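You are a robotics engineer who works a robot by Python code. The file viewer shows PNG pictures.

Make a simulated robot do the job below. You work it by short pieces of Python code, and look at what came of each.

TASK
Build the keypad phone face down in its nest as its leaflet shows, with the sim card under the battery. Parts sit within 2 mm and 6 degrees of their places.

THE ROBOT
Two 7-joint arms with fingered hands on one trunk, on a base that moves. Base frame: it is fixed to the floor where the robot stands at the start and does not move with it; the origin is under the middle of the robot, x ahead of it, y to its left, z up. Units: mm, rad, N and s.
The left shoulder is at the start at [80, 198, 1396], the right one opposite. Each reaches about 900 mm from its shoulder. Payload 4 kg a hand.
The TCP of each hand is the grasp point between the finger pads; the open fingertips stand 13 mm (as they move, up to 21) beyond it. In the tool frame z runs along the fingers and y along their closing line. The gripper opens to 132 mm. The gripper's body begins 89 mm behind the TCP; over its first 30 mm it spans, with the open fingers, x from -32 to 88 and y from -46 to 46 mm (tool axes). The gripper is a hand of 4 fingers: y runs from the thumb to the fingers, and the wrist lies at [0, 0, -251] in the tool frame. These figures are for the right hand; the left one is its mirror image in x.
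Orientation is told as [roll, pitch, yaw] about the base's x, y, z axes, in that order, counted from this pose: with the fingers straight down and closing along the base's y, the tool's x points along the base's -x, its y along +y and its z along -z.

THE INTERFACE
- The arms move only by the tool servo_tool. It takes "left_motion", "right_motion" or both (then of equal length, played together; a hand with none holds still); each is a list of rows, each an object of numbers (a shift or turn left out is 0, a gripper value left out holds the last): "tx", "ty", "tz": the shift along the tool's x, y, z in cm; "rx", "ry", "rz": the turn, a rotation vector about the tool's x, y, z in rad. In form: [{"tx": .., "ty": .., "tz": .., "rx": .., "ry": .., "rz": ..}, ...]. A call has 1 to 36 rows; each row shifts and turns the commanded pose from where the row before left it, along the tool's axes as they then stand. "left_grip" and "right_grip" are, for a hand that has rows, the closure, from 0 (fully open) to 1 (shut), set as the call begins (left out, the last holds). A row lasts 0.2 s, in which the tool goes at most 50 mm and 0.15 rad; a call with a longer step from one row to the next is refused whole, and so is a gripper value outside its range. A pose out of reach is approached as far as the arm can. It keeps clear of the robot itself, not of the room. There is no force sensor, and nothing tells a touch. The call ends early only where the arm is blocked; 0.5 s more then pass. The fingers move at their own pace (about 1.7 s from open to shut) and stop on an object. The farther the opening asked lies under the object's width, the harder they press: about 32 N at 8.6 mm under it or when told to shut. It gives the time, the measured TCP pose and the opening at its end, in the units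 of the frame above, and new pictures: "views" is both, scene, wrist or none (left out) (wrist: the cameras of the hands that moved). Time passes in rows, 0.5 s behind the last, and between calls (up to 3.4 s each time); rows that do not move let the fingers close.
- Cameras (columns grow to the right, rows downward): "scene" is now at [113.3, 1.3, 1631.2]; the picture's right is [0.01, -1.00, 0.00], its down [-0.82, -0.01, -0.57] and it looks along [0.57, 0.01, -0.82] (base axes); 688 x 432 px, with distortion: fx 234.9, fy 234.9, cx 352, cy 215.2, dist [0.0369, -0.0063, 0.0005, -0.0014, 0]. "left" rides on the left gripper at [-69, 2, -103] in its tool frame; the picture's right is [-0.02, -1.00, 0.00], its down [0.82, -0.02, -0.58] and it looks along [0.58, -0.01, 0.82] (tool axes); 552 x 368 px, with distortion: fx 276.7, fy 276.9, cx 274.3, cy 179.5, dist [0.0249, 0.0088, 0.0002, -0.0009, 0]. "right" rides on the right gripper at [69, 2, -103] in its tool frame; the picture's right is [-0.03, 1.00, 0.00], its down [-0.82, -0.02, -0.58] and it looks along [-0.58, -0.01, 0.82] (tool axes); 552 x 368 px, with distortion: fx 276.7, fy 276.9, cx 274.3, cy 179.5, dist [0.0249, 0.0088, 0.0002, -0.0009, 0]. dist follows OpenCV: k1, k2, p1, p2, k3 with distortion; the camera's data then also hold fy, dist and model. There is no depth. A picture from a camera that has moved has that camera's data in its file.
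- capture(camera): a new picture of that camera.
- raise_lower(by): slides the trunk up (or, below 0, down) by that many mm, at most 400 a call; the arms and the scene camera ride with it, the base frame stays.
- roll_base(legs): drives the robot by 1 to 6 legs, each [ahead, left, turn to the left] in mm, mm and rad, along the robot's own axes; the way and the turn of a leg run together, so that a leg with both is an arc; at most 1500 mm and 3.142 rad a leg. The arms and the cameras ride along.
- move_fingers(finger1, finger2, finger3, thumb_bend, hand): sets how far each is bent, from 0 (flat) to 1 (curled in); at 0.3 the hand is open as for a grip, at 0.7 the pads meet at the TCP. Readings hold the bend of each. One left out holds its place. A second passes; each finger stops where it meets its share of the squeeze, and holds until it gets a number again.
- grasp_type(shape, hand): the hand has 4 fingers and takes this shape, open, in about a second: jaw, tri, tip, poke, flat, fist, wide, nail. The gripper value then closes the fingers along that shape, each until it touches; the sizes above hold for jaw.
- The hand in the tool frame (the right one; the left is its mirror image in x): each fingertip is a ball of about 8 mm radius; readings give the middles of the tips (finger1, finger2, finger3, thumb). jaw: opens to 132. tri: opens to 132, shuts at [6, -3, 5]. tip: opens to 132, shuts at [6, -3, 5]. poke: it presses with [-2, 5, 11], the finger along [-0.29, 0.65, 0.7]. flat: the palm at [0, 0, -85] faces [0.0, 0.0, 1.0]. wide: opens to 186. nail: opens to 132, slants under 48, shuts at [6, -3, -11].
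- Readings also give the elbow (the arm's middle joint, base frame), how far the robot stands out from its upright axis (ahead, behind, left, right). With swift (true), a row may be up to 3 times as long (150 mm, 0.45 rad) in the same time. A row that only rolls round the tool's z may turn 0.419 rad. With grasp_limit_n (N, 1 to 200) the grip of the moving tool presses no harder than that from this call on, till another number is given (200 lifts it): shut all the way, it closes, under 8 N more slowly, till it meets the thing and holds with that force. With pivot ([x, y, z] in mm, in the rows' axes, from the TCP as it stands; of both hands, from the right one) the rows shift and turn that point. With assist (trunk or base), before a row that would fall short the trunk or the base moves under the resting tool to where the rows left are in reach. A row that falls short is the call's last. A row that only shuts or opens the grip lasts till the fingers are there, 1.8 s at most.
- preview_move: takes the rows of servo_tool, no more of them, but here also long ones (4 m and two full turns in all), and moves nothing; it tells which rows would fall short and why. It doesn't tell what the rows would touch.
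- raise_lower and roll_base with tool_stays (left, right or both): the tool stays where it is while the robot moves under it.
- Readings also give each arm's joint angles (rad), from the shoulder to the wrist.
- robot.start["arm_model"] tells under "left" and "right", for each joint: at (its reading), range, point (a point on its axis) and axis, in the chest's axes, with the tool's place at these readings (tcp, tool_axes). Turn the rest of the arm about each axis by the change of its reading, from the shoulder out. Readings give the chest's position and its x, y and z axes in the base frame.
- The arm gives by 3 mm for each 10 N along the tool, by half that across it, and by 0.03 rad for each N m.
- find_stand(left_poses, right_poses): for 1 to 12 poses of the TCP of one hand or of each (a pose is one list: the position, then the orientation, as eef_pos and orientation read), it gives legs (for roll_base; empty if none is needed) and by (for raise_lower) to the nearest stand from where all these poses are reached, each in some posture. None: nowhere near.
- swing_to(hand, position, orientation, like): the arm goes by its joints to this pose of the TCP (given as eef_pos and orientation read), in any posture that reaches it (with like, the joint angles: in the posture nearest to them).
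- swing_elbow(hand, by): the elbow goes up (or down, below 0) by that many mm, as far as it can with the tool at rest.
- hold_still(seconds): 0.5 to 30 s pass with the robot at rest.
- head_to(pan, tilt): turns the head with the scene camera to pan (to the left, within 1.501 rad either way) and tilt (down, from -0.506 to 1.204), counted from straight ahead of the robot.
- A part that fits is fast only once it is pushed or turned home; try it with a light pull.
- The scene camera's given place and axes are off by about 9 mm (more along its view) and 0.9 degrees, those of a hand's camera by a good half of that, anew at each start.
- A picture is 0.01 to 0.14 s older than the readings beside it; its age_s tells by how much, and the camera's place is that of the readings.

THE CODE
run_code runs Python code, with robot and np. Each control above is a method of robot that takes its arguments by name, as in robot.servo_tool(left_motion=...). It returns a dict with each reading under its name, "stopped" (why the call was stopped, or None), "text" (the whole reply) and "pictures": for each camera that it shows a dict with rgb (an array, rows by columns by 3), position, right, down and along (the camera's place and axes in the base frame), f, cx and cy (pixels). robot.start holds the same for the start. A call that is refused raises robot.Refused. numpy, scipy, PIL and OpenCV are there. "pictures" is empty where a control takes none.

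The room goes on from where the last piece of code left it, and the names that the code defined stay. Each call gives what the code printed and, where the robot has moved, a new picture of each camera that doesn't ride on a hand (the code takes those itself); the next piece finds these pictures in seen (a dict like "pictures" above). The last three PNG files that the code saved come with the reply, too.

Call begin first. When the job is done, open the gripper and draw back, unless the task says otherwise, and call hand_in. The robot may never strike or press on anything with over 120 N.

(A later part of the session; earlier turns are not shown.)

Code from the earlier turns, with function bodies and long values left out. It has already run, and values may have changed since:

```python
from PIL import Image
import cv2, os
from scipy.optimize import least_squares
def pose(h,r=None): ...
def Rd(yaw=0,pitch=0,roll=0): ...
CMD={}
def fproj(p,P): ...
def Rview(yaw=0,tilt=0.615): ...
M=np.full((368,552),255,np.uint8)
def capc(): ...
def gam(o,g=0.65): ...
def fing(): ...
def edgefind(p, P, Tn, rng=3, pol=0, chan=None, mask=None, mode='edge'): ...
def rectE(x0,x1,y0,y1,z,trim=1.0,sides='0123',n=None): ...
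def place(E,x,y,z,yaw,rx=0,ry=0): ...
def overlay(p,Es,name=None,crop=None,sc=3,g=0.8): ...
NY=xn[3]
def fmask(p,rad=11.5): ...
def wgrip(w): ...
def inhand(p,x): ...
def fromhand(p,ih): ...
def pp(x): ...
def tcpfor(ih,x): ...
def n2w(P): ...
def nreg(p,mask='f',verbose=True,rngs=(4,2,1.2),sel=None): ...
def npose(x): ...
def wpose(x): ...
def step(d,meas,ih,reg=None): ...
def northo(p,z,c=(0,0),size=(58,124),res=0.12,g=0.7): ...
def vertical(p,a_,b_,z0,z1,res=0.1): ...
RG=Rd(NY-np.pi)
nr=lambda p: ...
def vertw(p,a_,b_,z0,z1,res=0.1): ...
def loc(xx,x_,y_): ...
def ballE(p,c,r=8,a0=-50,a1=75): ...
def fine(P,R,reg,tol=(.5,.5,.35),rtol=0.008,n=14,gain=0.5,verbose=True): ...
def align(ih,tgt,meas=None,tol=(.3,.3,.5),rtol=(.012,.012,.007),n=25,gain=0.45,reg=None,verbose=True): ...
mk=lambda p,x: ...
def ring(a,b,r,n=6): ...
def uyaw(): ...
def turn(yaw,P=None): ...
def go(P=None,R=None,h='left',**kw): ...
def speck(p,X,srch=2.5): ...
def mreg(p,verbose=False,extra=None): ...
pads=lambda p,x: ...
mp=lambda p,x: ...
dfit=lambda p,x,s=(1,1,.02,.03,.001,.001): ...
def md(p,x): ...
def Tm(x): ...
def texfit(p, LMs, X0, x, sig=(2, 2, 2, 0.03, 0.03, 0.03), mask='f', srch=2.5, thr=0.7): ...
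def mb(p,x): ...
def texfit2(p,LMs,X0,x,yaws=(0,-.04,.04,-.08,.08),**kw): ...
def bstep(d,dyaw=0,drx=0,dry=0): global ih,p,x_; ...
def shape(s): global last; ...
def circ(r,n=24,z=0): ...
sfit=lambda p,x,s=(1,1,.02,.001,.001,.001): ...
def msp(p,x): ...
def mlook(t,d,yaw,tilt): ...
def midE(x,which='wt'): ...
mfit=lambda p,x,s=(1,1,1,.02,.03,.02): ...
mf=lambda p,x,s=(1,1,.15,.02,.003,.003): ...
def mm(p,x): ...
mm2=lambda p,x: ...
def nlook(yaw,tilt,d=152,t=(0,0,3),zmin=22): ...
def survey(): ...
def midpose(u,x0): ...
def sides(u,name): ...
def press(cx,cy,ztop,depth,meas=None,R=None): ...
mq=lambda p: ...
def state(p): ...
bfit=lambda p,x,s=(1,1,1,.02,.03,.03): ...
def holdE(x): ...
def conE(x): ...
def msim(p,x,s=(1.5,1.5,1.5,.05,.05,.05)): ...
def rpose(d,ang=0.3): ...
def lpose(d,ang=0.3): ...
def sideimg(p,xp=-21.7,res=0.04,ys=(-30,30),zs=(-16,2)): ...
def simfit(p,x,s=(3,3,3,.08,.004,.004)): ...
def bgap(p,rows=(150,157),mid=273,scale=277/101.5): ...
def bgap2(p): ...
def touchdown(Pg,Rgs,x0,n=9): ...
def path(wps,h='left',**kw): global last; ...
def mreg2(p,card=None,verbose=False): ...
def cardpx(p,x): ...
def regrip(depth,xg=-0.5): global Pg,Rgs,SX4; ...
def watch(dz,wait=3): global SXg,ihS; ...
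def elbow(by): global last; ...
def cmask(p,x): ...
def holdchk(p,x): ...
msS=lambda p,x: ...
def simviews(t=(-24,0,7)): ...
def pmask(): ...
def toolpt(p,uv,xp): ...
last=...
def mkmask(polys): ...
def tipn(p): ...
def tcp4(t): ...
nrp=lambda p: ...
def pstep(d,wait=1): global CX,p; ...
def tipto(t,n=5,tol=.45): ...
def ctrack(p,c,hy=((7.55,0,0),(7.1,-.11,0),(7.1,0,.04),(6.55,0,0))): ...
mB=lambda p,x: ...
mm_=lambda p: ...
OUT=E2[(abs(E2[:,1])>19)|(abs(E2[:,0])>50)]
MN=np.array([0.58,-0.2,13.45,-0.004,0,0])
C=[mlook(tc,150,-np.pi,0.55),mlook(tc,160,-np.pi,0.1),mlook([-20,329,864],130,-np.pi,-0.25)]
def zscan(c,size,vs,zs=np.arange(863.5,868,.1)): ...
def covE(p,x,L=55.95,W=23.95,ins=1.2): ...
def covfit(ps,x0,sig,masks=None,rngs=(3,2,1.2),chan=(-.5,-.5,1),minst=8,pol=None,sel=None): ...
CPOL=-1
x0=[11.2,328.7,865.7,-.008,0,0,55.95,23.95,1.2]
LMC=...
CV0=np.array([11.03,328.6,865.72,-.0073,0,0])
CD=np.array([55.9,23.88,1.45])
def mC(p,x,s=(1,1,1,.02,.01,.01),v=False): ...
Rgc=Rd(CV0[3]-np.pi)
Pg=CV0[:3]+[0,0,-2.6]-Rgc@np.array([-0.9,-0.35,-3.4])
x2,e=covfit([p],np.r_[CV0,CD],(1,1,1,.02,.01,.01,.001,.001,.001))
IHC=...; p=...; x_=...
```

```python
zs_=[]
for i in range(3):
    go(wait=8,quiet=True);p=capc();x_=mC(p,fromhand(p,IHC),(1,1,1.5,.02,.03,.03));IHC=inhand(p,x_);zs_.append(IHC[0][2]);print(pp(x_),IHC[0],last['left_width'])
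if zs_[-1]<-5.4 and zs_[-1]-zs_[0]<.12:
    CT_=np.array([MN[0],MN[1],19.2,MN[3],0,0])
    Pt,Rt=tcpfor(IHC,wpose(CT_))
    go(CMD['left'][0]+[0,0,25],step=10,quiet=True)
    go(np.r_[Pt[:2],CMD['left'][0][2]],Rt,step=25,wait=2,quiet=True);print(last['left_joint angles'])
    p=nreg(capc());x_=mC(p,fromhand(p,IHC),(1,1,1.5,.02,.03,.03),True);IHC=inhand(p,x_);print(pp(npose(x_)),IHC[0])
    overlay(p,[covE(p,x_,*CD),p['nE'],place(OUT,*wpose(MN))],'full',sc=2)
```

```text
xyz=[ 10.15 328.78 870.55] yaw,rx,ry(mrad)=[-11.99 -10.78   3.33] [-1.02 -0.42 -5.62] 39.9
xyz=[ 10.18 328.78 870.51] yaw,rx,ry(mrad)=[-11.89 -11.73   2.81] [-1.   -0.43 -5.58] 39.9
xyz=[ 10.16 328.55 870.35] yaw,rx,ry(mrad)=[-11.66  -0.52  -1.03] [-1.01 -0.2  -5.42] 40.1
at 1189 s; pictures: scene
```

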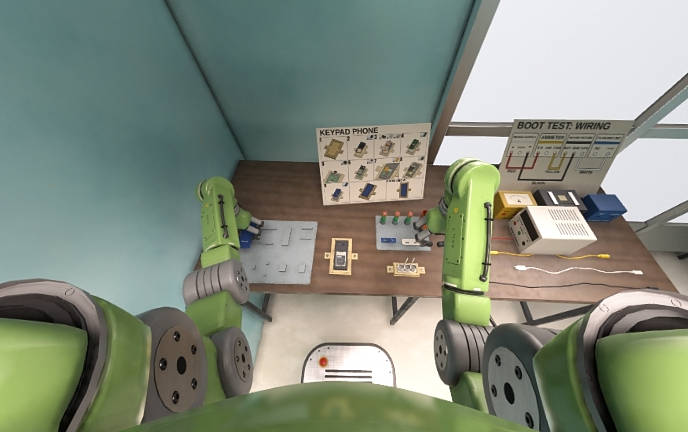

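```python
go(CMD['left'][0]-[0,0,2.5],step=2,wait=1,quiet=True)
for i in range(8):
    go(wait=10,quiet=True);p=capc();x_=mC(p,fromhand(p,IHC),(1,1,1.5,.02,.03,.03));IHC=inhand(p,x_);print(last['clock'],pp(x_),IHC[0],last['left_width'],[t[1] for t in last['left_fingertips']])
```

```text
1191.9 xyz=[  9.59 328.73 868.48] yaw,rx,ry(mrad)=[-12.96   0.17   2.18] [-1.03 -0.19 -5.45] 40.1 [28.2, 28.3, -28.6, -28.3]
1194.2 xyz=[  9.57 328.83 868.47] yaw,rx,ry(mrad)=[-12.75   0.49   2.03] [-1.02 -0.2  -5.44] 40.1 [28.2, 28.3, -28.6, -28.3]
1196.5 xyz=[  9.58 328.84 868.42] yaw,rx,ry(mrad)=[-12.59   0.67   1.69] [-1.  -0.2 -5.4] 40.1 [28.2, 28.3, -28.6, -28.3]
1198.8 xyz=[  9.57 328.83 868.47] yaw,rx,ry(mrad)=[-12.74   0.52   2.06] [-1.02 -0.2  -5.44] 40.1 [28.2, 28.3, -28.6, -28.3]
1201.1 xyz=[  9.56 328.83 868.47] yaw,rx,ry(mrad)=[-12.79   0.4    2.15] [-1.02 -0.2  -5.44] 40.1 [28.2, 28.3, -28.6, -28.3]
1203.4 xyz=[  9.58 328.82 868.45] yaw,rx,ry(mrad)=[-12.92   0.2    1.75] [-1.01 -0.19 -5.42] 40.1 [28.2, 28.3, -28.6, -28.3]
1205.9 xyz=[  9.6  328.82 868.4 ] yaw,rx,ry(mrad)=[-12.9   -0.43   1.91] [-0.98 -0.19 -5.37] 40.1 [28.2, 28.3, -28.6, -28.3]
1208.2 xyz=[  9.61 328.81 868.44] yaw,rx,ry(mrad)=[-13.22  -3.5    5.22] [-0.97 -0.19 -5.41] 40.1 [28.2, 28.3, -28.6, -28.3]
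at 1208 s; pictures: scene
```

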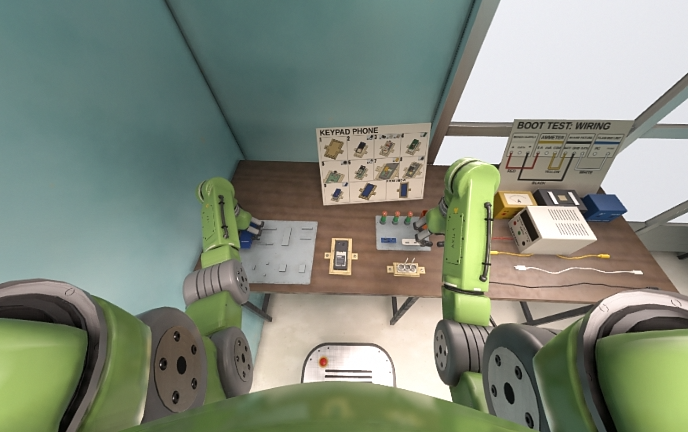

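```python
CT_=np.array([MN[0],MN[1],19.6,MN[3],0,0])
Pt,Rt=tcpfor(IHC,wpose(CT_))
go(CMD['left'][0]+[0,0,20],step=8,quiet=True)
go(np.r_[Pt[:2],CMD['left'][0][2]],Rt,step=25,wait=2,quiet=True);print(last['left_joint angles'])
p=nreg(capc());x_=mC(p,fromhand(p,IHC),(1,1,1.5,.02,.03,.03),True);IHC=inhand(p,x_);print(pp(npose(x_)),IHC[0])
overlay(p,[covE(p,x_,*CD),p['nE'],place(OUT,*wpose(MN))],'full',sc=2)
```

```text
[-0.424, -0.342, 1.223, 0.747, 0.651, -1.991, -0.503]
nreg 79 [-0.58 -0.51  0.53 -0.03  0.78 -1.04] 0.06 sd [0.11 0.14 0.08]
   tex (9, 0.06)
xyz=[ 2.79 -2.09 28.49] yaw,rx,ry(mrad)=[-5.68  4.62  5.56] [-0.88 -0.15 -5.42]
at 1213 s; pictures: scene, full.png
```

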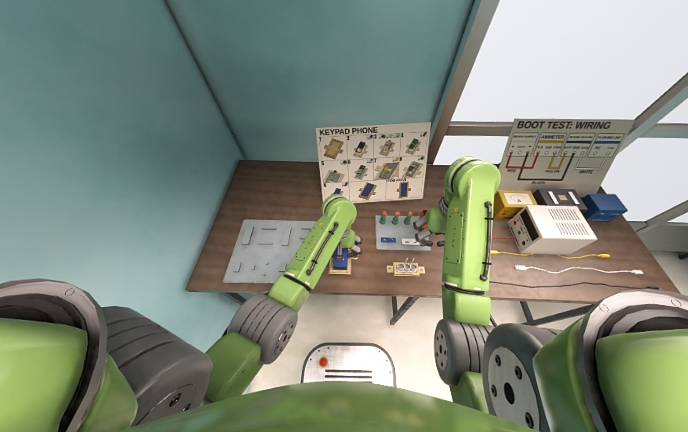

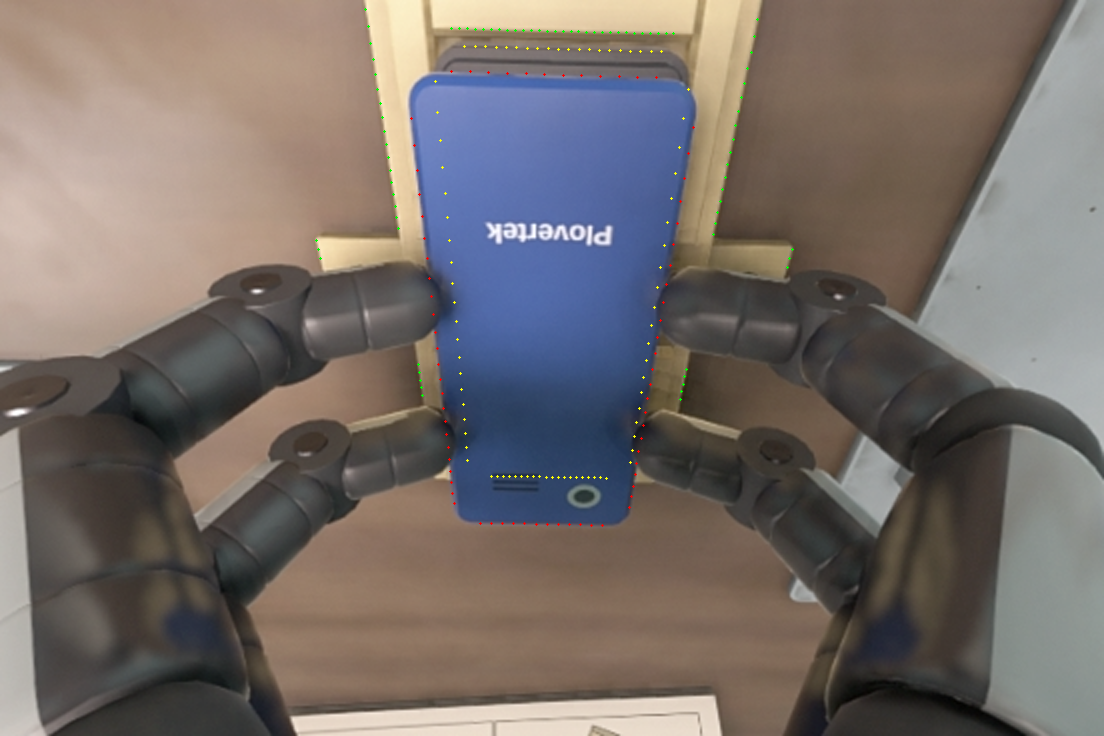

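```python
mCC=lambda p,x:mC(p,x,(1,1,1,.02,.02,.02))
p,x_,ok=align(IHC,CT_,mCC,tol=(.5,.5,.6),rtol=(.008,.006,.005),n=10,gain=.45)
CT_[2]=18.4
p,x_,ok=align(IHC,CT_,mCC,tol=(.25,.25,.5),rtol=(.008,.006,.004),n=25,gain=.35)
print(ok,p['sd'],inhand(p,x_)[0])
overlay(p,[covE(p,x_,*CD),p['nE']],'full',sc=2)
```

```text
al 0 xyz=[ 2.79 -2.09 28.49] yaw,rx,ry(mrad)=[-5.76  4.7   5.57] cmdz 26.8 tcpz 23.1
  al 1 xyz=[ 1.77  0.85 19.59] yaw,rx,ry(mrad)=[-6.3   9.47  6.03] cmdz 18.8 tcpz 14.1
  al 2 xyz=[ 0.82  0.51 19.75] yaw,rx,ry(mrad)=[-6.46  9.9   7.42] cmdz 18.8 tcpz 14.2
  al 3 xyz=[ 0.76 -0.85 20.54] yaw,rx,ry(mrad)=[-1.47  7.47  4.19] cmdz 18.8 tcpz 15.0
  al 4 xyz=[ 0.74 -0.33 19.86] yaw,rx,ry(mrad)=[-1.29  6.09  2.68] cmdz 18.4 tcpz 14.3
  al 5 xyz=[ 0.75 -0.23 19.81] yaw,rx,ry(mrad)=[-1.2   5.94  2.46] cmdz 18.4 tcpz 14.3
  al 0 xyz=[ 0.74 -0.23 19.82] yaw,rx,ry(mrad)=[-1.26  5.9   2.59] cmdz 18.4 tcpz 14.3
  al 1 xyz=[ 0.76 -0.23 19.82] yaw,rx,ry(mrad)=[-1.22  6.02  2.54] cmdz 17.9 tcpz 14.3
  al 2 xyz=[ 0.55  0.36 18.15] yaw,rx,ry(mrad)=[-1.21 -3.37  5.05] cmdz 17.4 tcpz 12.6
  al 3 xyz=[ 0.24 -0.4  17.71] yaw,rx,ry(mrad)=[-1.01 -0.09 -2.9 ] cmdz 17.4 tcpz 12.2
  al 4 xyz=[ 0.38 -0.47 17.73] yaw,rx,ry(mrad)=[-1.11 -0.6  -2.6 ] cmdz 17.6 tcpz 12.2
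  al 5 xyz=[ 1.18  0.26 19.19] yaw,rx,ry(mrad)=[-1.08 -1.31 -4.51] cmdz 17.9 tcpz 13.7
  al 6 xyz=[ 1.16 -0.17 18.41] yaw,rx,ry(mrad)=[-1.22 -0.64 -1.53] cmdz 17.6 tcpz 12.9
  al 7 xyz=[ 1.19 -0.2  18.42] yaw,rx,ry(mrad)=[-1.28 -0.74 -1.78] cmdz 17.6 tcpz 12.9
  al 8 xyz=[ 1.17 -0.18 18.41] yaw,rx,ry(mrad)=[-1.22 -0.63 -1.63] cmdz 17.6 tcpz 12.9
  al 9 xyz=[-0.02  0.45 17.74] yaw,rx,ry(mrad)=[-0.88 -1.92 -4.14] cmdz 17.6 tcpz 12.3
  al 10 xyz=[-0.07 -0.24 18.74] yaw,rx,ry(mrad)=[-1.12 -3.97 -3.88] cmdz 17.8 tcpz 13.2
  al 11 xyz=[-0.04 -0.24 18.71] yaw,rx,ry(mrad)=[-1.03 -3.69 -3.88] cmdz 17.7 tcpz 13.2
  al 12 xyz=[ 1.99 -1.18 18.69] yaw,rx,ry(mrad)=[-7.3   0.26 -2.03] cmdz 17.6 tcpz 13.2
  al 13 xyz=[ 1.08 -1.07 18.58] yaw,rx,ry(mrad)=[-6.68 -2.74 -2.49] cmdz 17.5 tcpz 13.1
  al 14 xyz=[-0.11 -0.59 18.72] yaw,rx,ry(mrad)=[-6.55 -1.49 -1.53] cmdz 17.5 tcpz 13.2
  al 15 xyz=[ 0.09 -0.64 18.81] yaw,rx,ry(mrad)=[-6.69 -1.64 -1.39] cmdz 17.4 tcpz 13.3
  al 16 xyz=[-0.03 -0.07 19.28] yaw,rx,ry(mrad)=[-6.86 -1.64 -1.82] cmdz 17.2 tcpz 13.8
  al 17 xyz=[ 0.87  0.24 17.97] yaw,rx,ry(mrad)=[-6.89 -0.95 -0.61] cmdz 16.9 tcpz 12.5
  al 18 xyz=[ 0.78 -0.05 18.37] yaw,rx,ry(mrad)=[-6.71 -1.04 -0.52] cmdz 17.1 tcpz 12.9
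  al 19 xyz=[ 0.73 -0.07 18.38] yaw,rx,ry(mrad)=[-6.87 -1.02 -0.53] cmdz 17.1 tcpz 12.9
True [0.1  0.13 0.07] [-0.93  0.07 -5.52]
at 1228 s; pictures: scene, full.png
```

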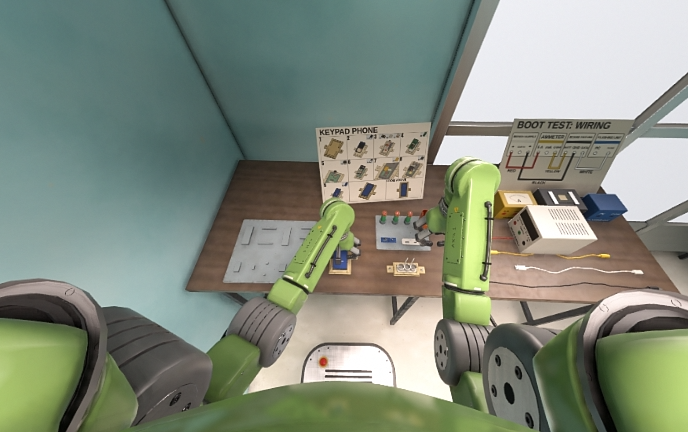

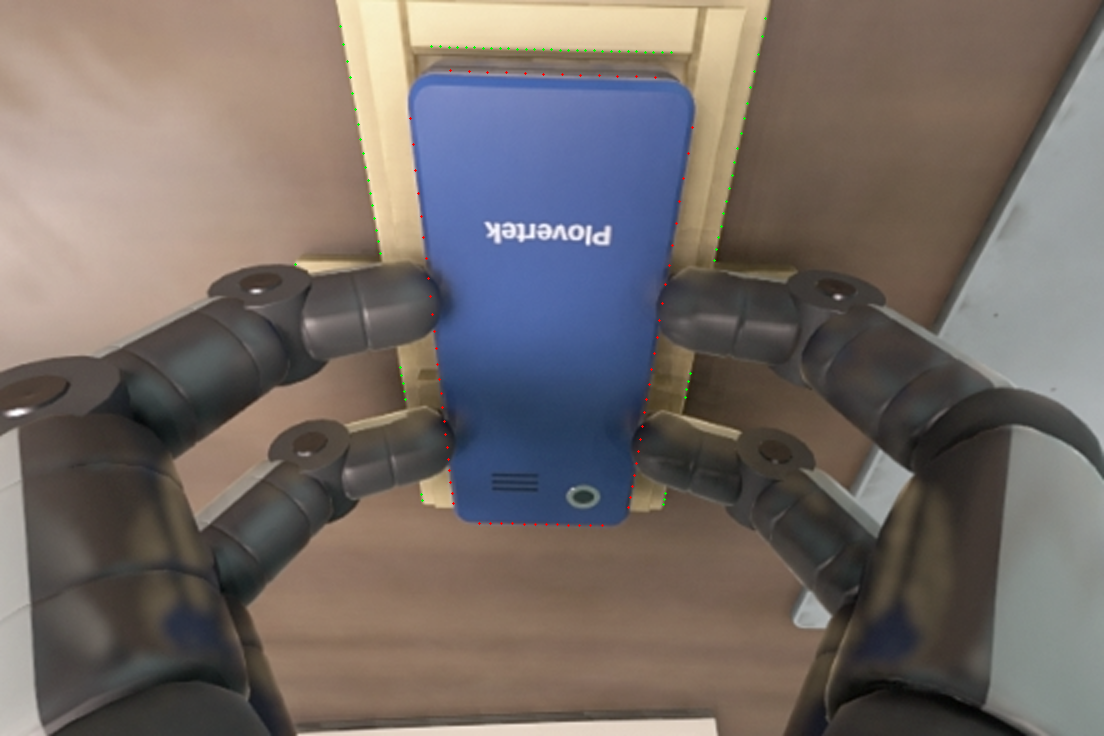

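```python
IHC=inhand(p,x_);zs_=[]
for i in range(9):
    n_=npose(x_);e=CT_[:2]-n_[:2]
    p,x_=step([*(np.clip(e*.3,-.25,.25)),-.7],mCC,IHC)
    n_=npose(x_);zs_.append(n_[2])
    if CMD['left'][0][2]<p['T'][0][2]-1.2 or abs(n_[4:]).max()>.025: break
overlay(p,[covE(p,x_,*CD),p['nE']],'full',sc=2)
```

```text
part xyz=[ 0.68 -0.36 17.79] yaw,rx,ry(mrad)=[-6.28 -2.77 -1.16] slip [ 0.  0. -0.] cmdz 875.5 tcpz 871.4 40.2
  part xyz=[ 0.63  0.07 17.21] yaw,rx,ry(mrad)=[-6.45  0.72 -3.14] slip [ 0.02 -0.   -0.03] cmdz 874.8 tcpz 870.8 40.2
  part xyz=[-0.1   0.01 16.33] yaw,rx,ry(mrad)=[-6.9  -1.6  -3.29] slip [ 0.01  0.   -0.02] cmdz 874.1 tcpz 869.9 40.2
  part xyz=[-0.13  0.51 15.64] yaw,rx,ry(mrad)=[-7.07 -0.98 -3.72] slip [ 0.02  0.   -0.02] cmdz 873.4 tcpz 869.2 40.2
  part xyz=[ 0.79  0.15 15.14] yaw,rx,ry(mrad)=[-6.58 -1.33 -1.09] slip [ 0.02  0.   -0.02] cmdz 872.7 tcpz 868.7 40.2
  part xyz=[ 0.82  0.16 15.15] yaw,rx,ry(mrad)=[-6.75 -1.37 -0.69] slip [ 0.01 -0.01  0.  ] cmdz 872.0 tcpz 868.7 40.2
  part xyz=[ 0.81 -0.16 15.02] yaw,rx,ry(mrad)=[-6.88 -0.76  0.61] slip [0.02 0.01 0.  ] cmdz 871.3 tcpz 868.6 40.2
  part xyz=[ 0.42 -0.07 14.99] yaw,rx,ry(mrad)=[-6.19 -1.95 -1.65] slip [0.07 0.19 0.1 ] cmdz 870.6 tcpz 868.5 40.3
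  part xyz=[ 0.5  -0.03 15.02] yaw,rx,ry(mrad)=[-6.53 -1.45 -1.28] slip [0.04 0.14 0.2 ] cmdz 869.9 tcpz 868.4 40.4
at 1232 s; pictures: scene, full.png
```

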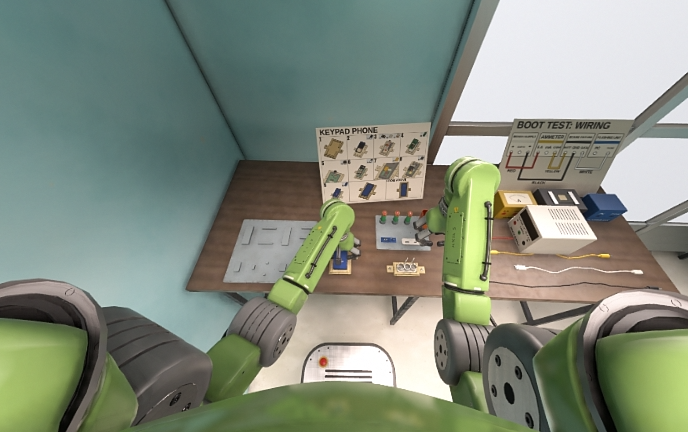

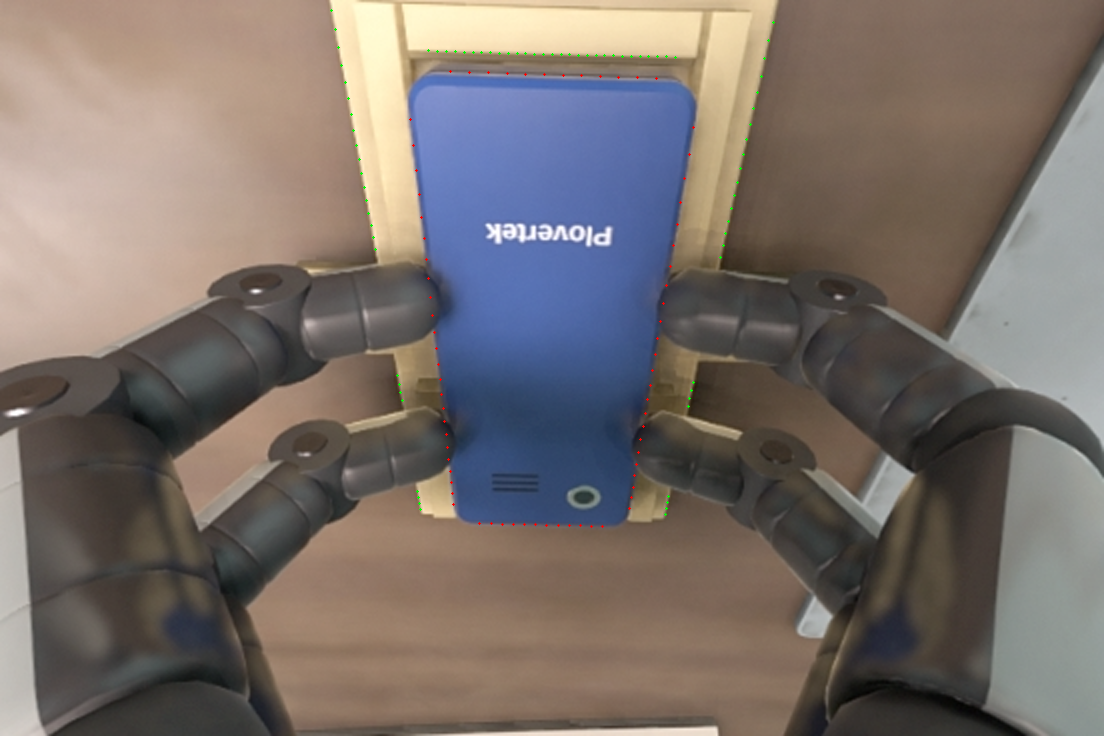

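```python
go(CMD['left'][0]+[0,0,2.6],step=1.5,wait=1,quiet=True)
go(grip=wgrip(46.5),wait=6,quiet=True)
go(CMD['left'][0]+[0,0,12],step=4,wait=1,quiet=True)
p=nr(capc());xc=mC(p,x_,(1,1,1.5,.02,.02,.02),True);CN=npose(xc);print('free',pp(CN))
go(grip=wgrip(27),lim=20,wait=6,quiet=True)
def mm_(p):
    try:
        a,e=texfit(p,LMC,CV0,wpose(CN),sig=(1,1,1.5,.02,.02,.02));return pp(npose(a))+str(e)
    except Exception as ex: return 'n/a'
p=press(CN[0],CN[1],15.05,8,mm_)
```

```text
tex (9, 0.05)
free xyz=[ 0.55 -0.25 15.  ] yaw,rx,ry(mrad)=[-5.62  1.56  0.43]
cmd 0.0 tcp [ 0.82  0.15 11.8 ] contact z 11.3 xyz=[ 0.53 -0.21 15.03] yaw,rx,ry(mrad)=[-5.53  1.08  0.1 ](9, 0.07) 25.5 [-11.4 -10.8 -10.8 -10.3]
cmd 2.0 tcp [ 1.07 -0.41 10.96] contact z 11.3 xyz=[ 0.55 -0.19 15.07] yaw,rx,ry(mrad)=[-3.95  0.6   0.37](9, 0.07) 26.6 [-11.4 -11.7 -10.8 -10.3]
cmd 4.0 tcp [ 1.17 -0.51 10.98] contact z 11.3 xyz=[ 0.56 -0.21 15.08] yaw,rx,ry(mrad)=[-2.94  1.63  1.4 ](9, 0.09) 26.9 [-11.4 -11.7 -10.8 -10.3]
cmd 6.0 tcp [ 1.5  -0.46 10.66] contact z 11.3 xyz=[ 0.62 -0.28 14.95] yaw,rx,ry(mrad)=[-4.01  3.3  -0.16](9, 0.09) 27.5 [-11.4 -11.7 -10.8 -10.3]
cmd 8.0 tcp [ 1.83 -0.61 10.99] contact z 11.3 xyz=[ 0.59 -0.31 15.01] yaw,rx,ry(mrad)=[-3.37  2.26  0.05](9, 0.09) 27.2 [-11.4 -11.7 -10.8 -10.3]
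at 1248 s; pictures: scene
```

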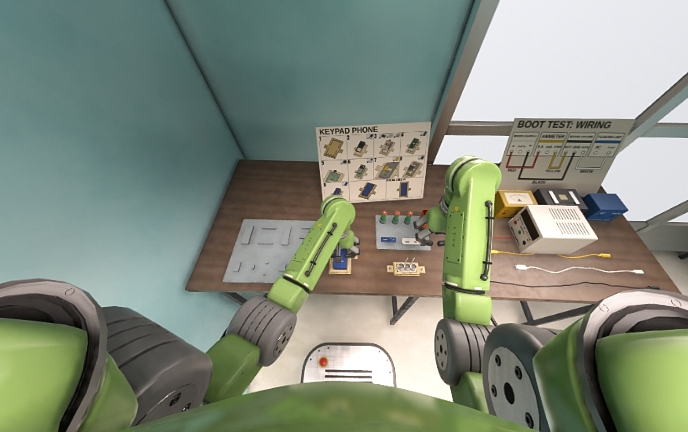

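```python
p=nr(capc());CN=npose(mC(p,wpose(CN),(1,1,1.5,.02,.02,.02)));print(pp(CN))
go(grip=wgrip(46.5),lim=8,wait=6,quiet=True)
Rgc=Rd(NY+CN[3]-np.pi);Pg=n2w([CN[0]-19,CN[1]-19*CN[3],15.02-2.4])-Rgc@np.array([-0.9,-0.35,-3.4])
go(Pg+[0,0,12],Rgc,step=10,wait=2,quiet=True)
p=fine(Pg+[0,0,6],Rgc,nr,tol=(.9,.6,.8),rtol=.006,n=8,verbose=False)
go(CMD['left'][0]-[0,0,4.5],step=2,wait=1,quiet=True)
p=fine(Pg,Rgc,nr,tol=(.9,.35,.35),rtol=.006,n=14)
go(grip=1.0,lim=8,wait=10,quiet=True);fing()
pa_=nr(capc());xa_=mC(pa_,wpose(CN),(1,1,1.5,.02,.02,.02),True);IHC=inhand(pa_,xa_);print(pp(npose(xa_)),IHC[0])
overlay(pa_,[covE(pa_,xa_,*CD)],'full',sc=2)
```

```text
xyz=[ 0.6  -0.35 15.04] yaw,rx,ry(mrad)=[-3.68  4.35  0.02]
  fine 0 [-0.09 -1.41 -1.59] [-2.39  0.66 -1.66]
  fine 1 [-0.86 -0.51 -0.4 ] [-3.15  0.09 -1.81]
  fine 2 [ 0.15 -0.1   0.16] [-1.96  1.1  -1.43]
nail 40.3 [0.62, 0.62, 0.62, 0.46] [[-17.1, 27.5, -11.3], [18.0, 27.8, -11.2], [18.0, -27.7, -10.3], [-18.8, -29.3, -9.5]]
   tex (8, 0.08)
xyz=[ 0.3  -0.09 15.06] yaw,rx,ry(mrad)=[-2.82 -4.48 -2.22] [17.9  -0.48 -5.53]
at 1257 s; pictures: scene, full.png
```

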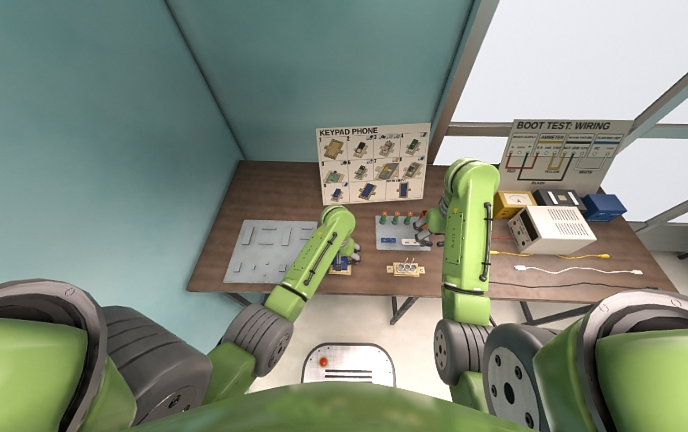

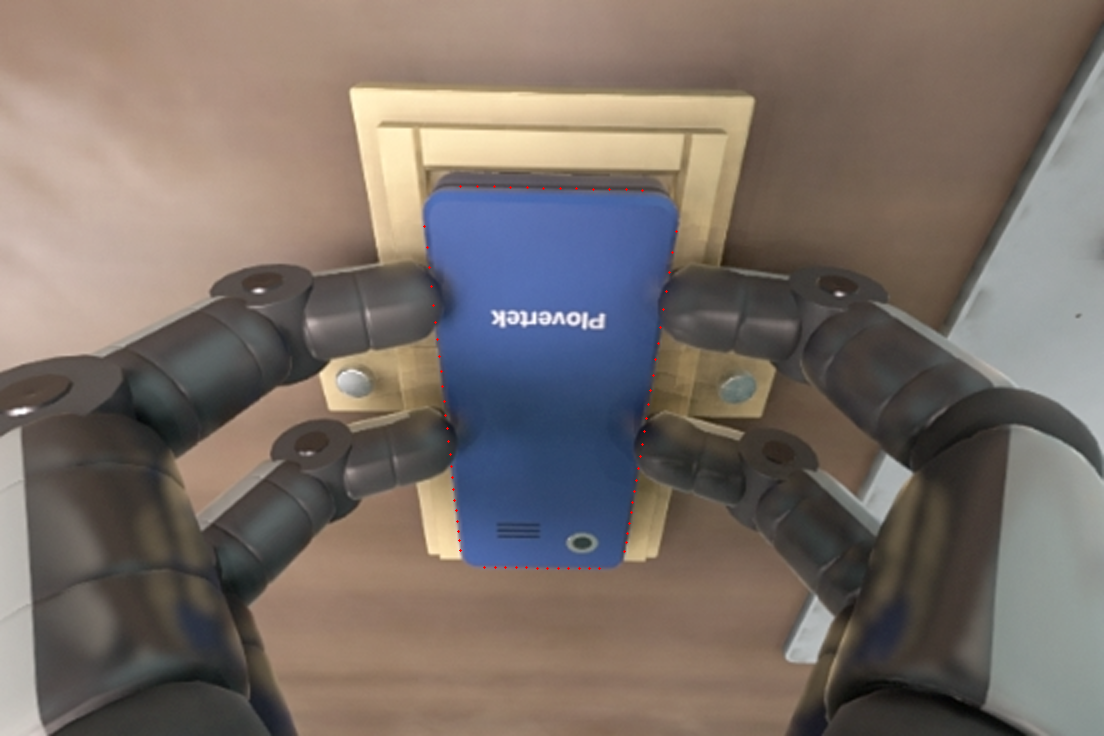

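```python
CMD0=CMD['left'][0].copy();x_=xa_
for i in range(6):
    p,x_=step([0,0,.8],lambda p,x:mC(p,x,(1,1,1.5,.02,.04,.04)),IHC)
    if npose(x_)[2]>17.0: break
pb_=p
def endview(q_,x):
    # the phone's rear wall, drawn in the cover's own frame
    R,t=Tm(x);yy,zz_=np.meshgrid(np.arange(30,-30,-.06),np.arange(3,-22,-.06));G=np.stack([np.full_like(yy,-55.9),yy,zz_],-1)
    uv=fproj(q_,t+G.reshape(-1,3)@R.T).astype(np.float32).reshape(*yy.shape,2);return gam(cv2.remap(q_['rgb'],uv[...,0],uv[...,1],cv2.INTER_CUBIC),.6)
A_,B_=endview(pa_,xa_),endview(pb_,x_)
Image.fromarray(np.concatenate([A_[:,:500],B_[:,500:]],1)).save('sides.png')
Image.fromarray(np.concatenate([overlay(q_,[],crop=(200,72,350,112),sc=8,g=.6) for q_ in(pa_,pb_)],0)).save('map2.png')
for I in (A_,B_):
    pr_=I[:,300:700].astype(float).mean(1);print([ (round(3-k*.06,1),int(pr_[k,0]),int(pr_[k,2])) for k in range(60,400,17)])
```

```text
part xyz=[ 0.04 -0.25 15.06] yaw,rx,ry(mrad)=[-1.88  4.11  0.46] slip [ 0.02  0.03 -0.13] cmdz 873.2 tcpz 868.7 40.3
  part xyz=[ 0.01 -0.52 16.15] yaw,rx,ry(mrad)=[-1.24  4.2   0.38] slip [ 0.07  0.06 -0.24] cmdz 874.0 tcpz 869.9 40.3
  part xyz=[-0.04 -0.53 16.24] yaw,rx,ry(mrad)=[-0.63  4.66  0.76] slip [ 0.08  0.1  -0.26] cmdz 874.8 tcpz 870.0 40.3
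  part xyz=[-0.03 -0.84 17.69] yaw,rx,ry(mrad)=[-0.53  3.45  1.49] slip [ 0.05  0.09 -0.24] cmdz 875.6 tcpz 871.5 40.3
[(-0.6, 111, 176), (-1.6, 119, 163), (-2.6, 125, 149), (-3.7, 115, 125), (-4.7, 99, 100), (-5.7, 107, 105), (-6.7, 120, 119), (-7.7, 122, 122), (-8.8, 121, 119), (-9.8, 122, 117), (-10.8, 125, 117), (-11.8, 129, 116), (-12.8, 129, 108), (-13.9, 135, 106), (-14.9, 144, 107), (-15.9, 156, 113), (-16.9, 182, 136), (-17.9, 210, 163), (-19.0, 226, 177), (-20.0, 230, 179)]
[(-0.6, 105, 171), (-1.6, 114, 160), (-2.6, 121, 148), (-3.7, 114, 127), (-4.7, 97, 103), (-5.7, 99, 107), (-6.7, 108, 121), (-7.7, 109, 126), (-8.8, 105, 125), (-9.8, 101, 120), (-10.8, 99, 113), (-11.8, 105, 107), (-12.8, 131, 118), (-13.9, 154, 129), (-14.9, 150, 116), (-15.9, 139, 99), (-16.9, 142, 99), (-17.9, 158, 114), (-19.0, 186, 141), (-20.0, 205, 159)]
at 1259 s; pictures: scene, sides.png, map2.png
```

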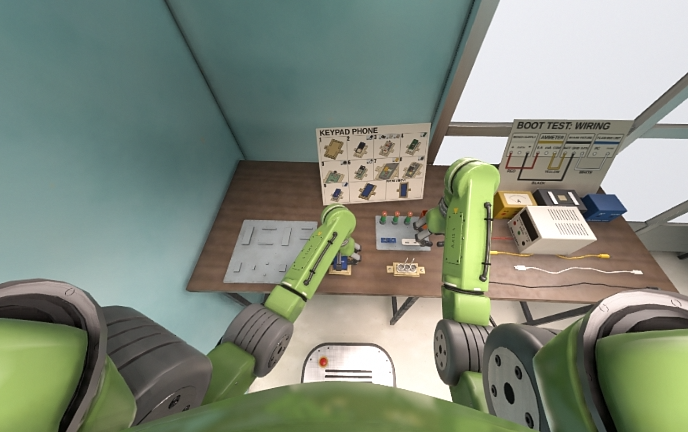

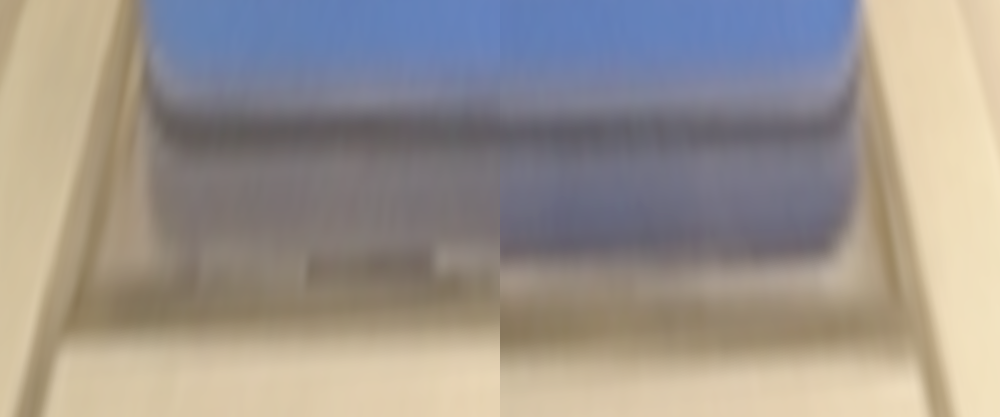

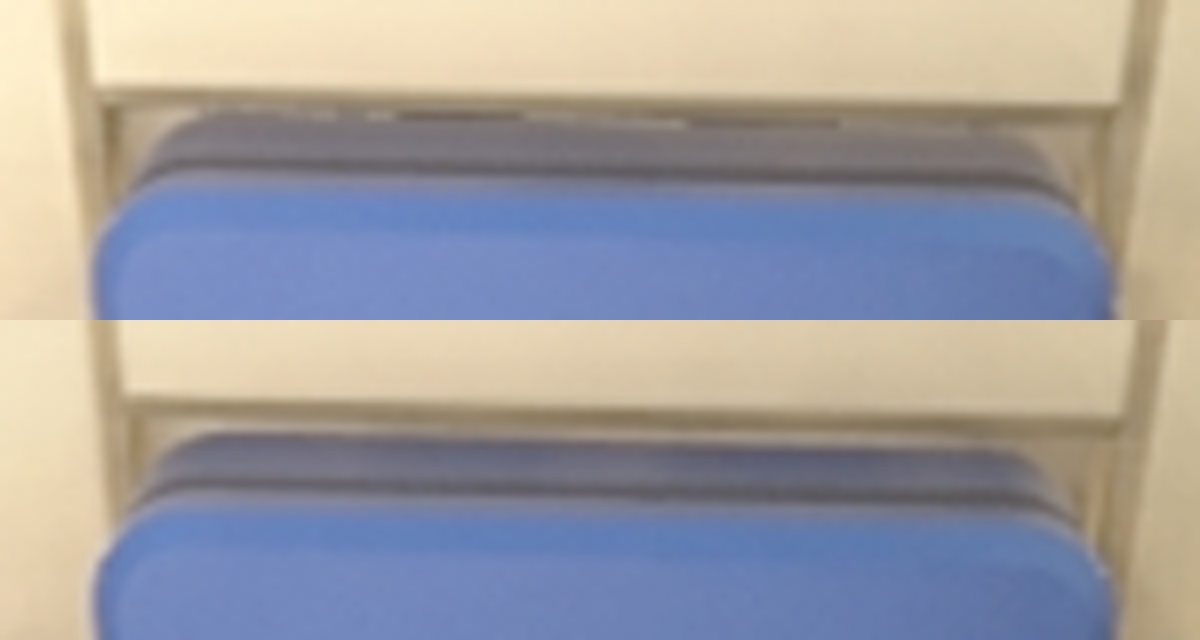

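```python
IHC=inhand(p,x_);mCC=lambda p,x:mC(p,x,(1,1,1.5,.02,.04,.04));hit=0
for i in range(9):
    n_=npose(x_);e=np.array([0.1,0.0])-n_[:2]
    p,x_=step([*(np.clip(e*.4,-.35,.35)),-.6],mCC,IHC)
    if npose(x_)[2]<15.25: hit+=1
    if hit==2: break
go(grip=wgrip(46.5),wait=6,quiet=True)
go(CMD['left'][0]+[0,0,14],step=4,wait=1,quiet=True)
p=nr(capc());CN=npose(mC(p,x_,(1,1,1.5,.02,.02,.02),True));print('free',pp(CN))
```

```text
part xyz=[-0.17 -0.32 16.88] yaw,rx,ry(mrad)=[-1.38  2.58  1.35] slip [ 0.02 -0.01 -0.04] cmdz 875.0 tcpz 870.7 40.3
  part xyz=[ 0.37  0.18 15.9 ] yaw,rx,ry(mrad)=[-1.44  3.32  1.64] slip [-0.01 -0.02 -0.01] cmdz 874.4 tcpz 869.7 40.3
  part xyz=[ 0.29 -0.16 15.14] yaw,rx,ry(mrad)=[-1.2   3.23  1.85] slip [-0.01 -0.01 -0.  ] cmdz 873.8 tcpz 868.9 40.3
  part xyz=[ 0.36 -0.19 15.22] yaw,rx,ry(mrad)=[-1.26  3.24  1.2 ] slip [ 0.02 -0.01 -0.05] cmdz 873.2 tcpz 869.1 40.3
   tex (9, 0.04)
free xyz=[ 0.39 -0.11 15.04] yaw,rx,ry(mrad)=[-2.52  1.97  0.05]
at 1264 s; pictures: scene
```

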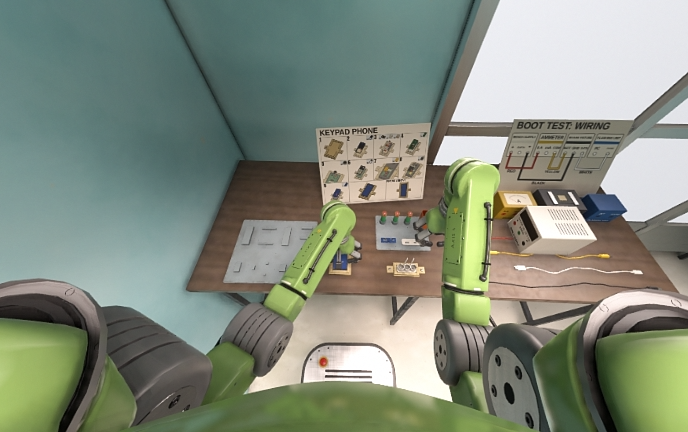

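```python
go(CMD['left'][0]+[0,0,28],quiet=True);shape('wide')
U=survey()
x_,e=covfit(U,np.r_[wpose(CN),CD],(1,1,1,.02,.01,.01,.001,.001,.001),masks=M,sel=None);print('cover outline',pp(npose(x_)),e)
for q_ in (U[0],U[3]): a,e=texfit(q_,LMC,CV0,wpose(CN),mask=M,sig=(1,1,1,.02,.01,.01));print(pp(npose(a)),e)
sides(U,'sides')
Image.fromarray(northo(U[3],15,(0,0),(70,135),0.12)).save('top.png')
turn(-np.pi,[-40,0,990]);go([20,-10,1010],Rview(-np.pi,-0.35),wait=2,quiet=True)
p=capc();overlay(p,[],'full',sc=2,g=.9)
```

```text
nreg 188 [ 0.45  0.67 -0.46  0.47  1.46 -1.43] 0.07 sd [0.14 0.15 0.05]
nreg 178 [ 0.28  0.47 -0.38  0.11 -0.58  1.69] 0.08 sd [0.07 0.11 0.09]
nreg 89 [ 0.53 -0.07 -1.3  -1.85 -0.8   0.41] 0.1 sd [0.11 0.18 0.21]
nreg 178 [-0.25 -0.97 -0.26  0.25  1.66 -0.4 ] 0.1 sd [0.11 0.14 0.09]
nreg 80 [1.11 0.77 0.04 0.79 0.53 1.29] 0.04 sd [0.12 0.24 0.23]
cover outline xyz=[ 0.76 -0.15 15.09] yaw,rx,ry(mrad)=[-2.    0.87  6.97] (335, 0.14)
xyz=[ 0.35 -0.06 15.35] yaw,rx,ry(mrad)=[-2.12  1.02 -0.79] (9, 0.1)
xyz=[ 0.38 -0.08 15.1 ] yaw,rx,ry(mrad)=[-2.9  -1.16 -0.34] (9, 0.08)
at 1285 s; pictures: scene, sides.png, top.png, full.png
```

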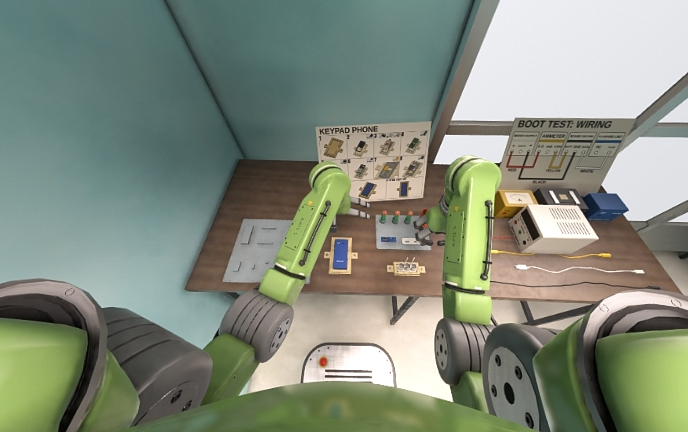

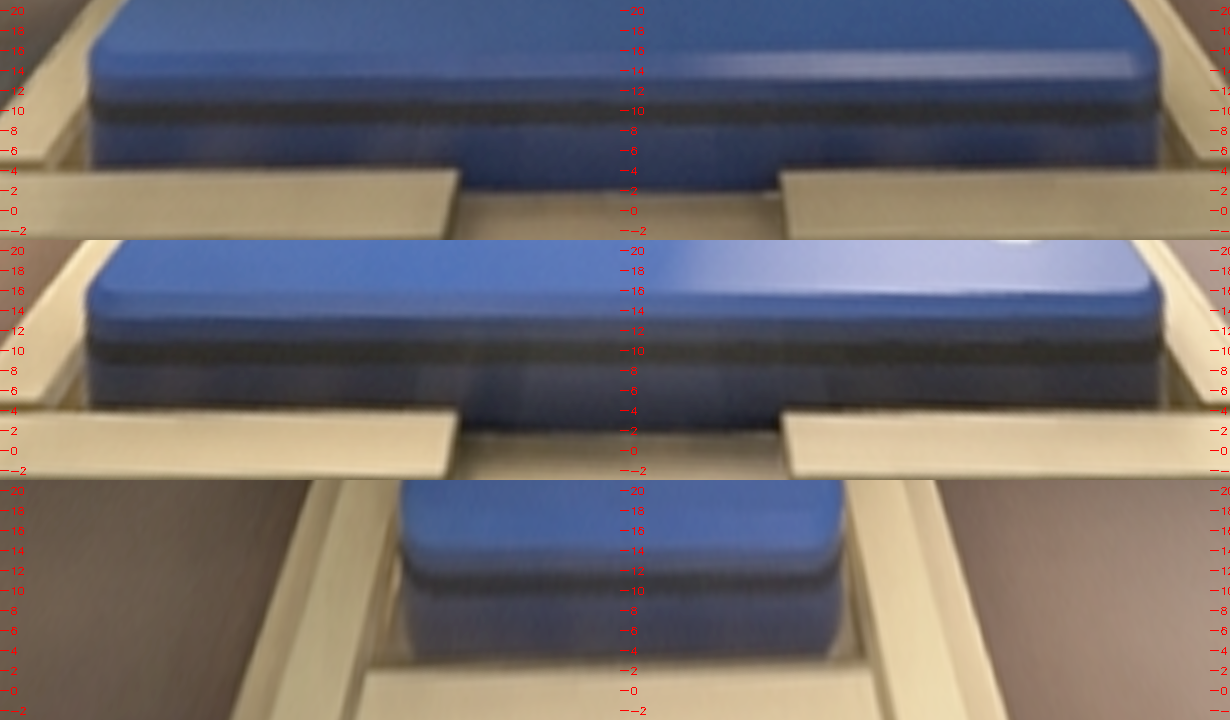

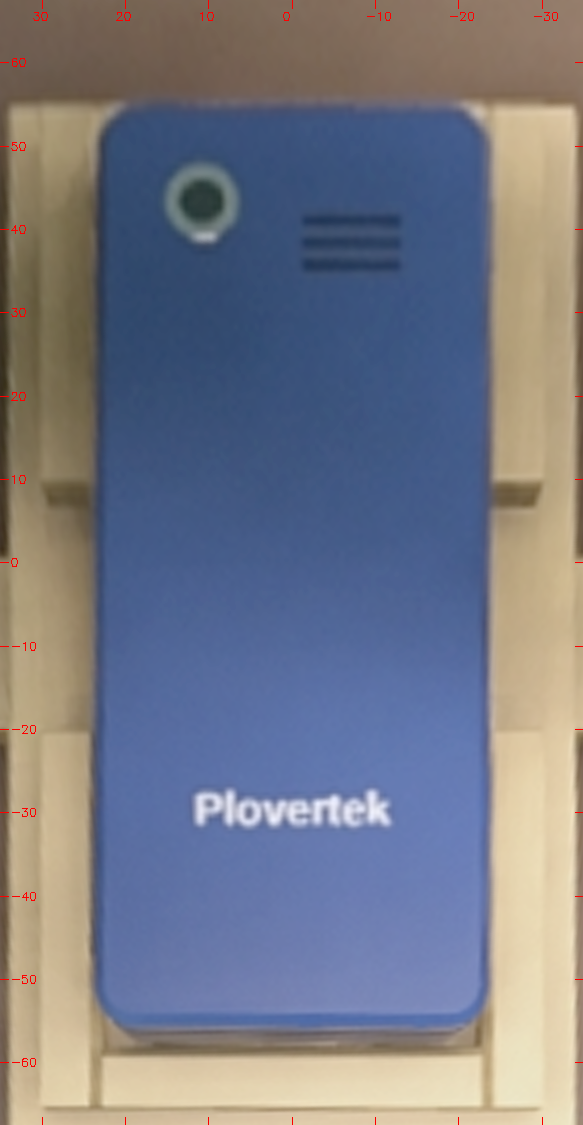

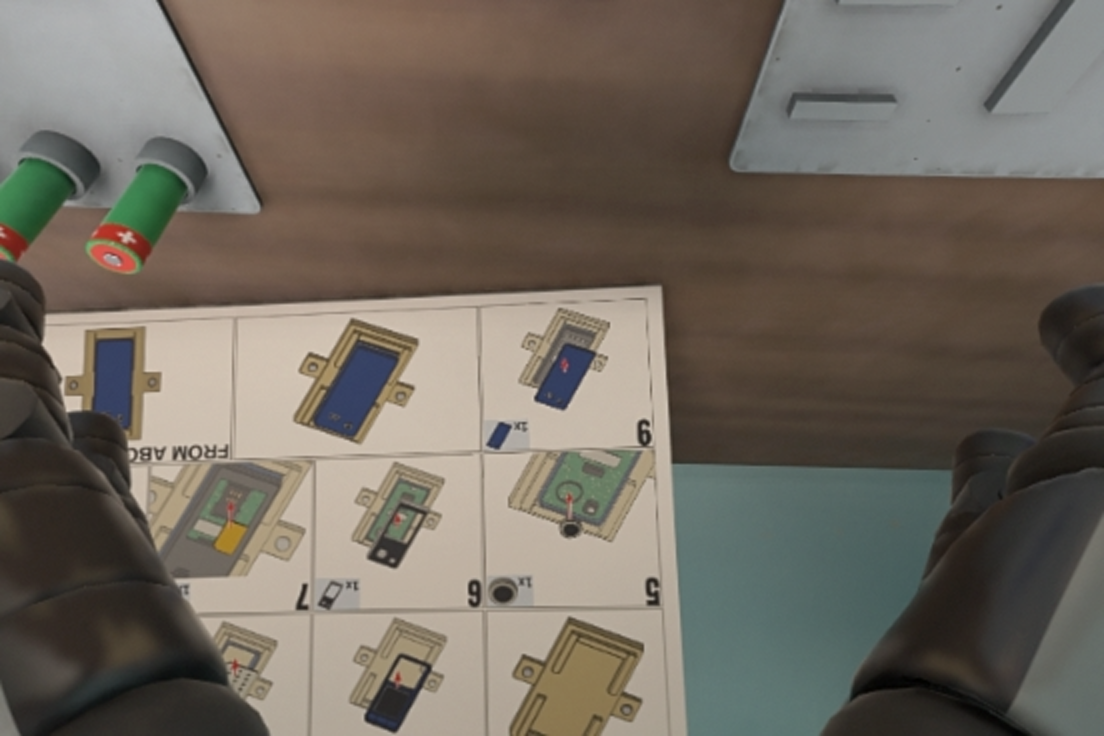

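```python
go([-30,60,1030],RG,quiet=True);shape('jaw');go([-50,220,1045],RG,grip=0,lim=200,wait=2,quiet=True)
last=robot.grasp_type(shape='jaw',hand='right');last=robot.hold_still(seconds=2)
print(last['left_width'],last['right_width'],pose('left')[0],pose('right')[0])
now=robot.capture(camera='scene')['pictures']['scene']
st_=robot.start['pictures']['scene']
Image.fromarray(np.concatenate([cv2.resize(np.asarray(q_['rgb']).astype(np.uint8),None,fx=2,fy=2,interpolation=cv2.INTER_CUBIC) for q_ in (st_,now)],0)).save('final.png')
```

```text
131.9 131.9 [ -50.17  221.29 1041.3 ] [ -91.65 -291.58 1049.3 ]
at 1291 s; pictures: scene, final.png
```

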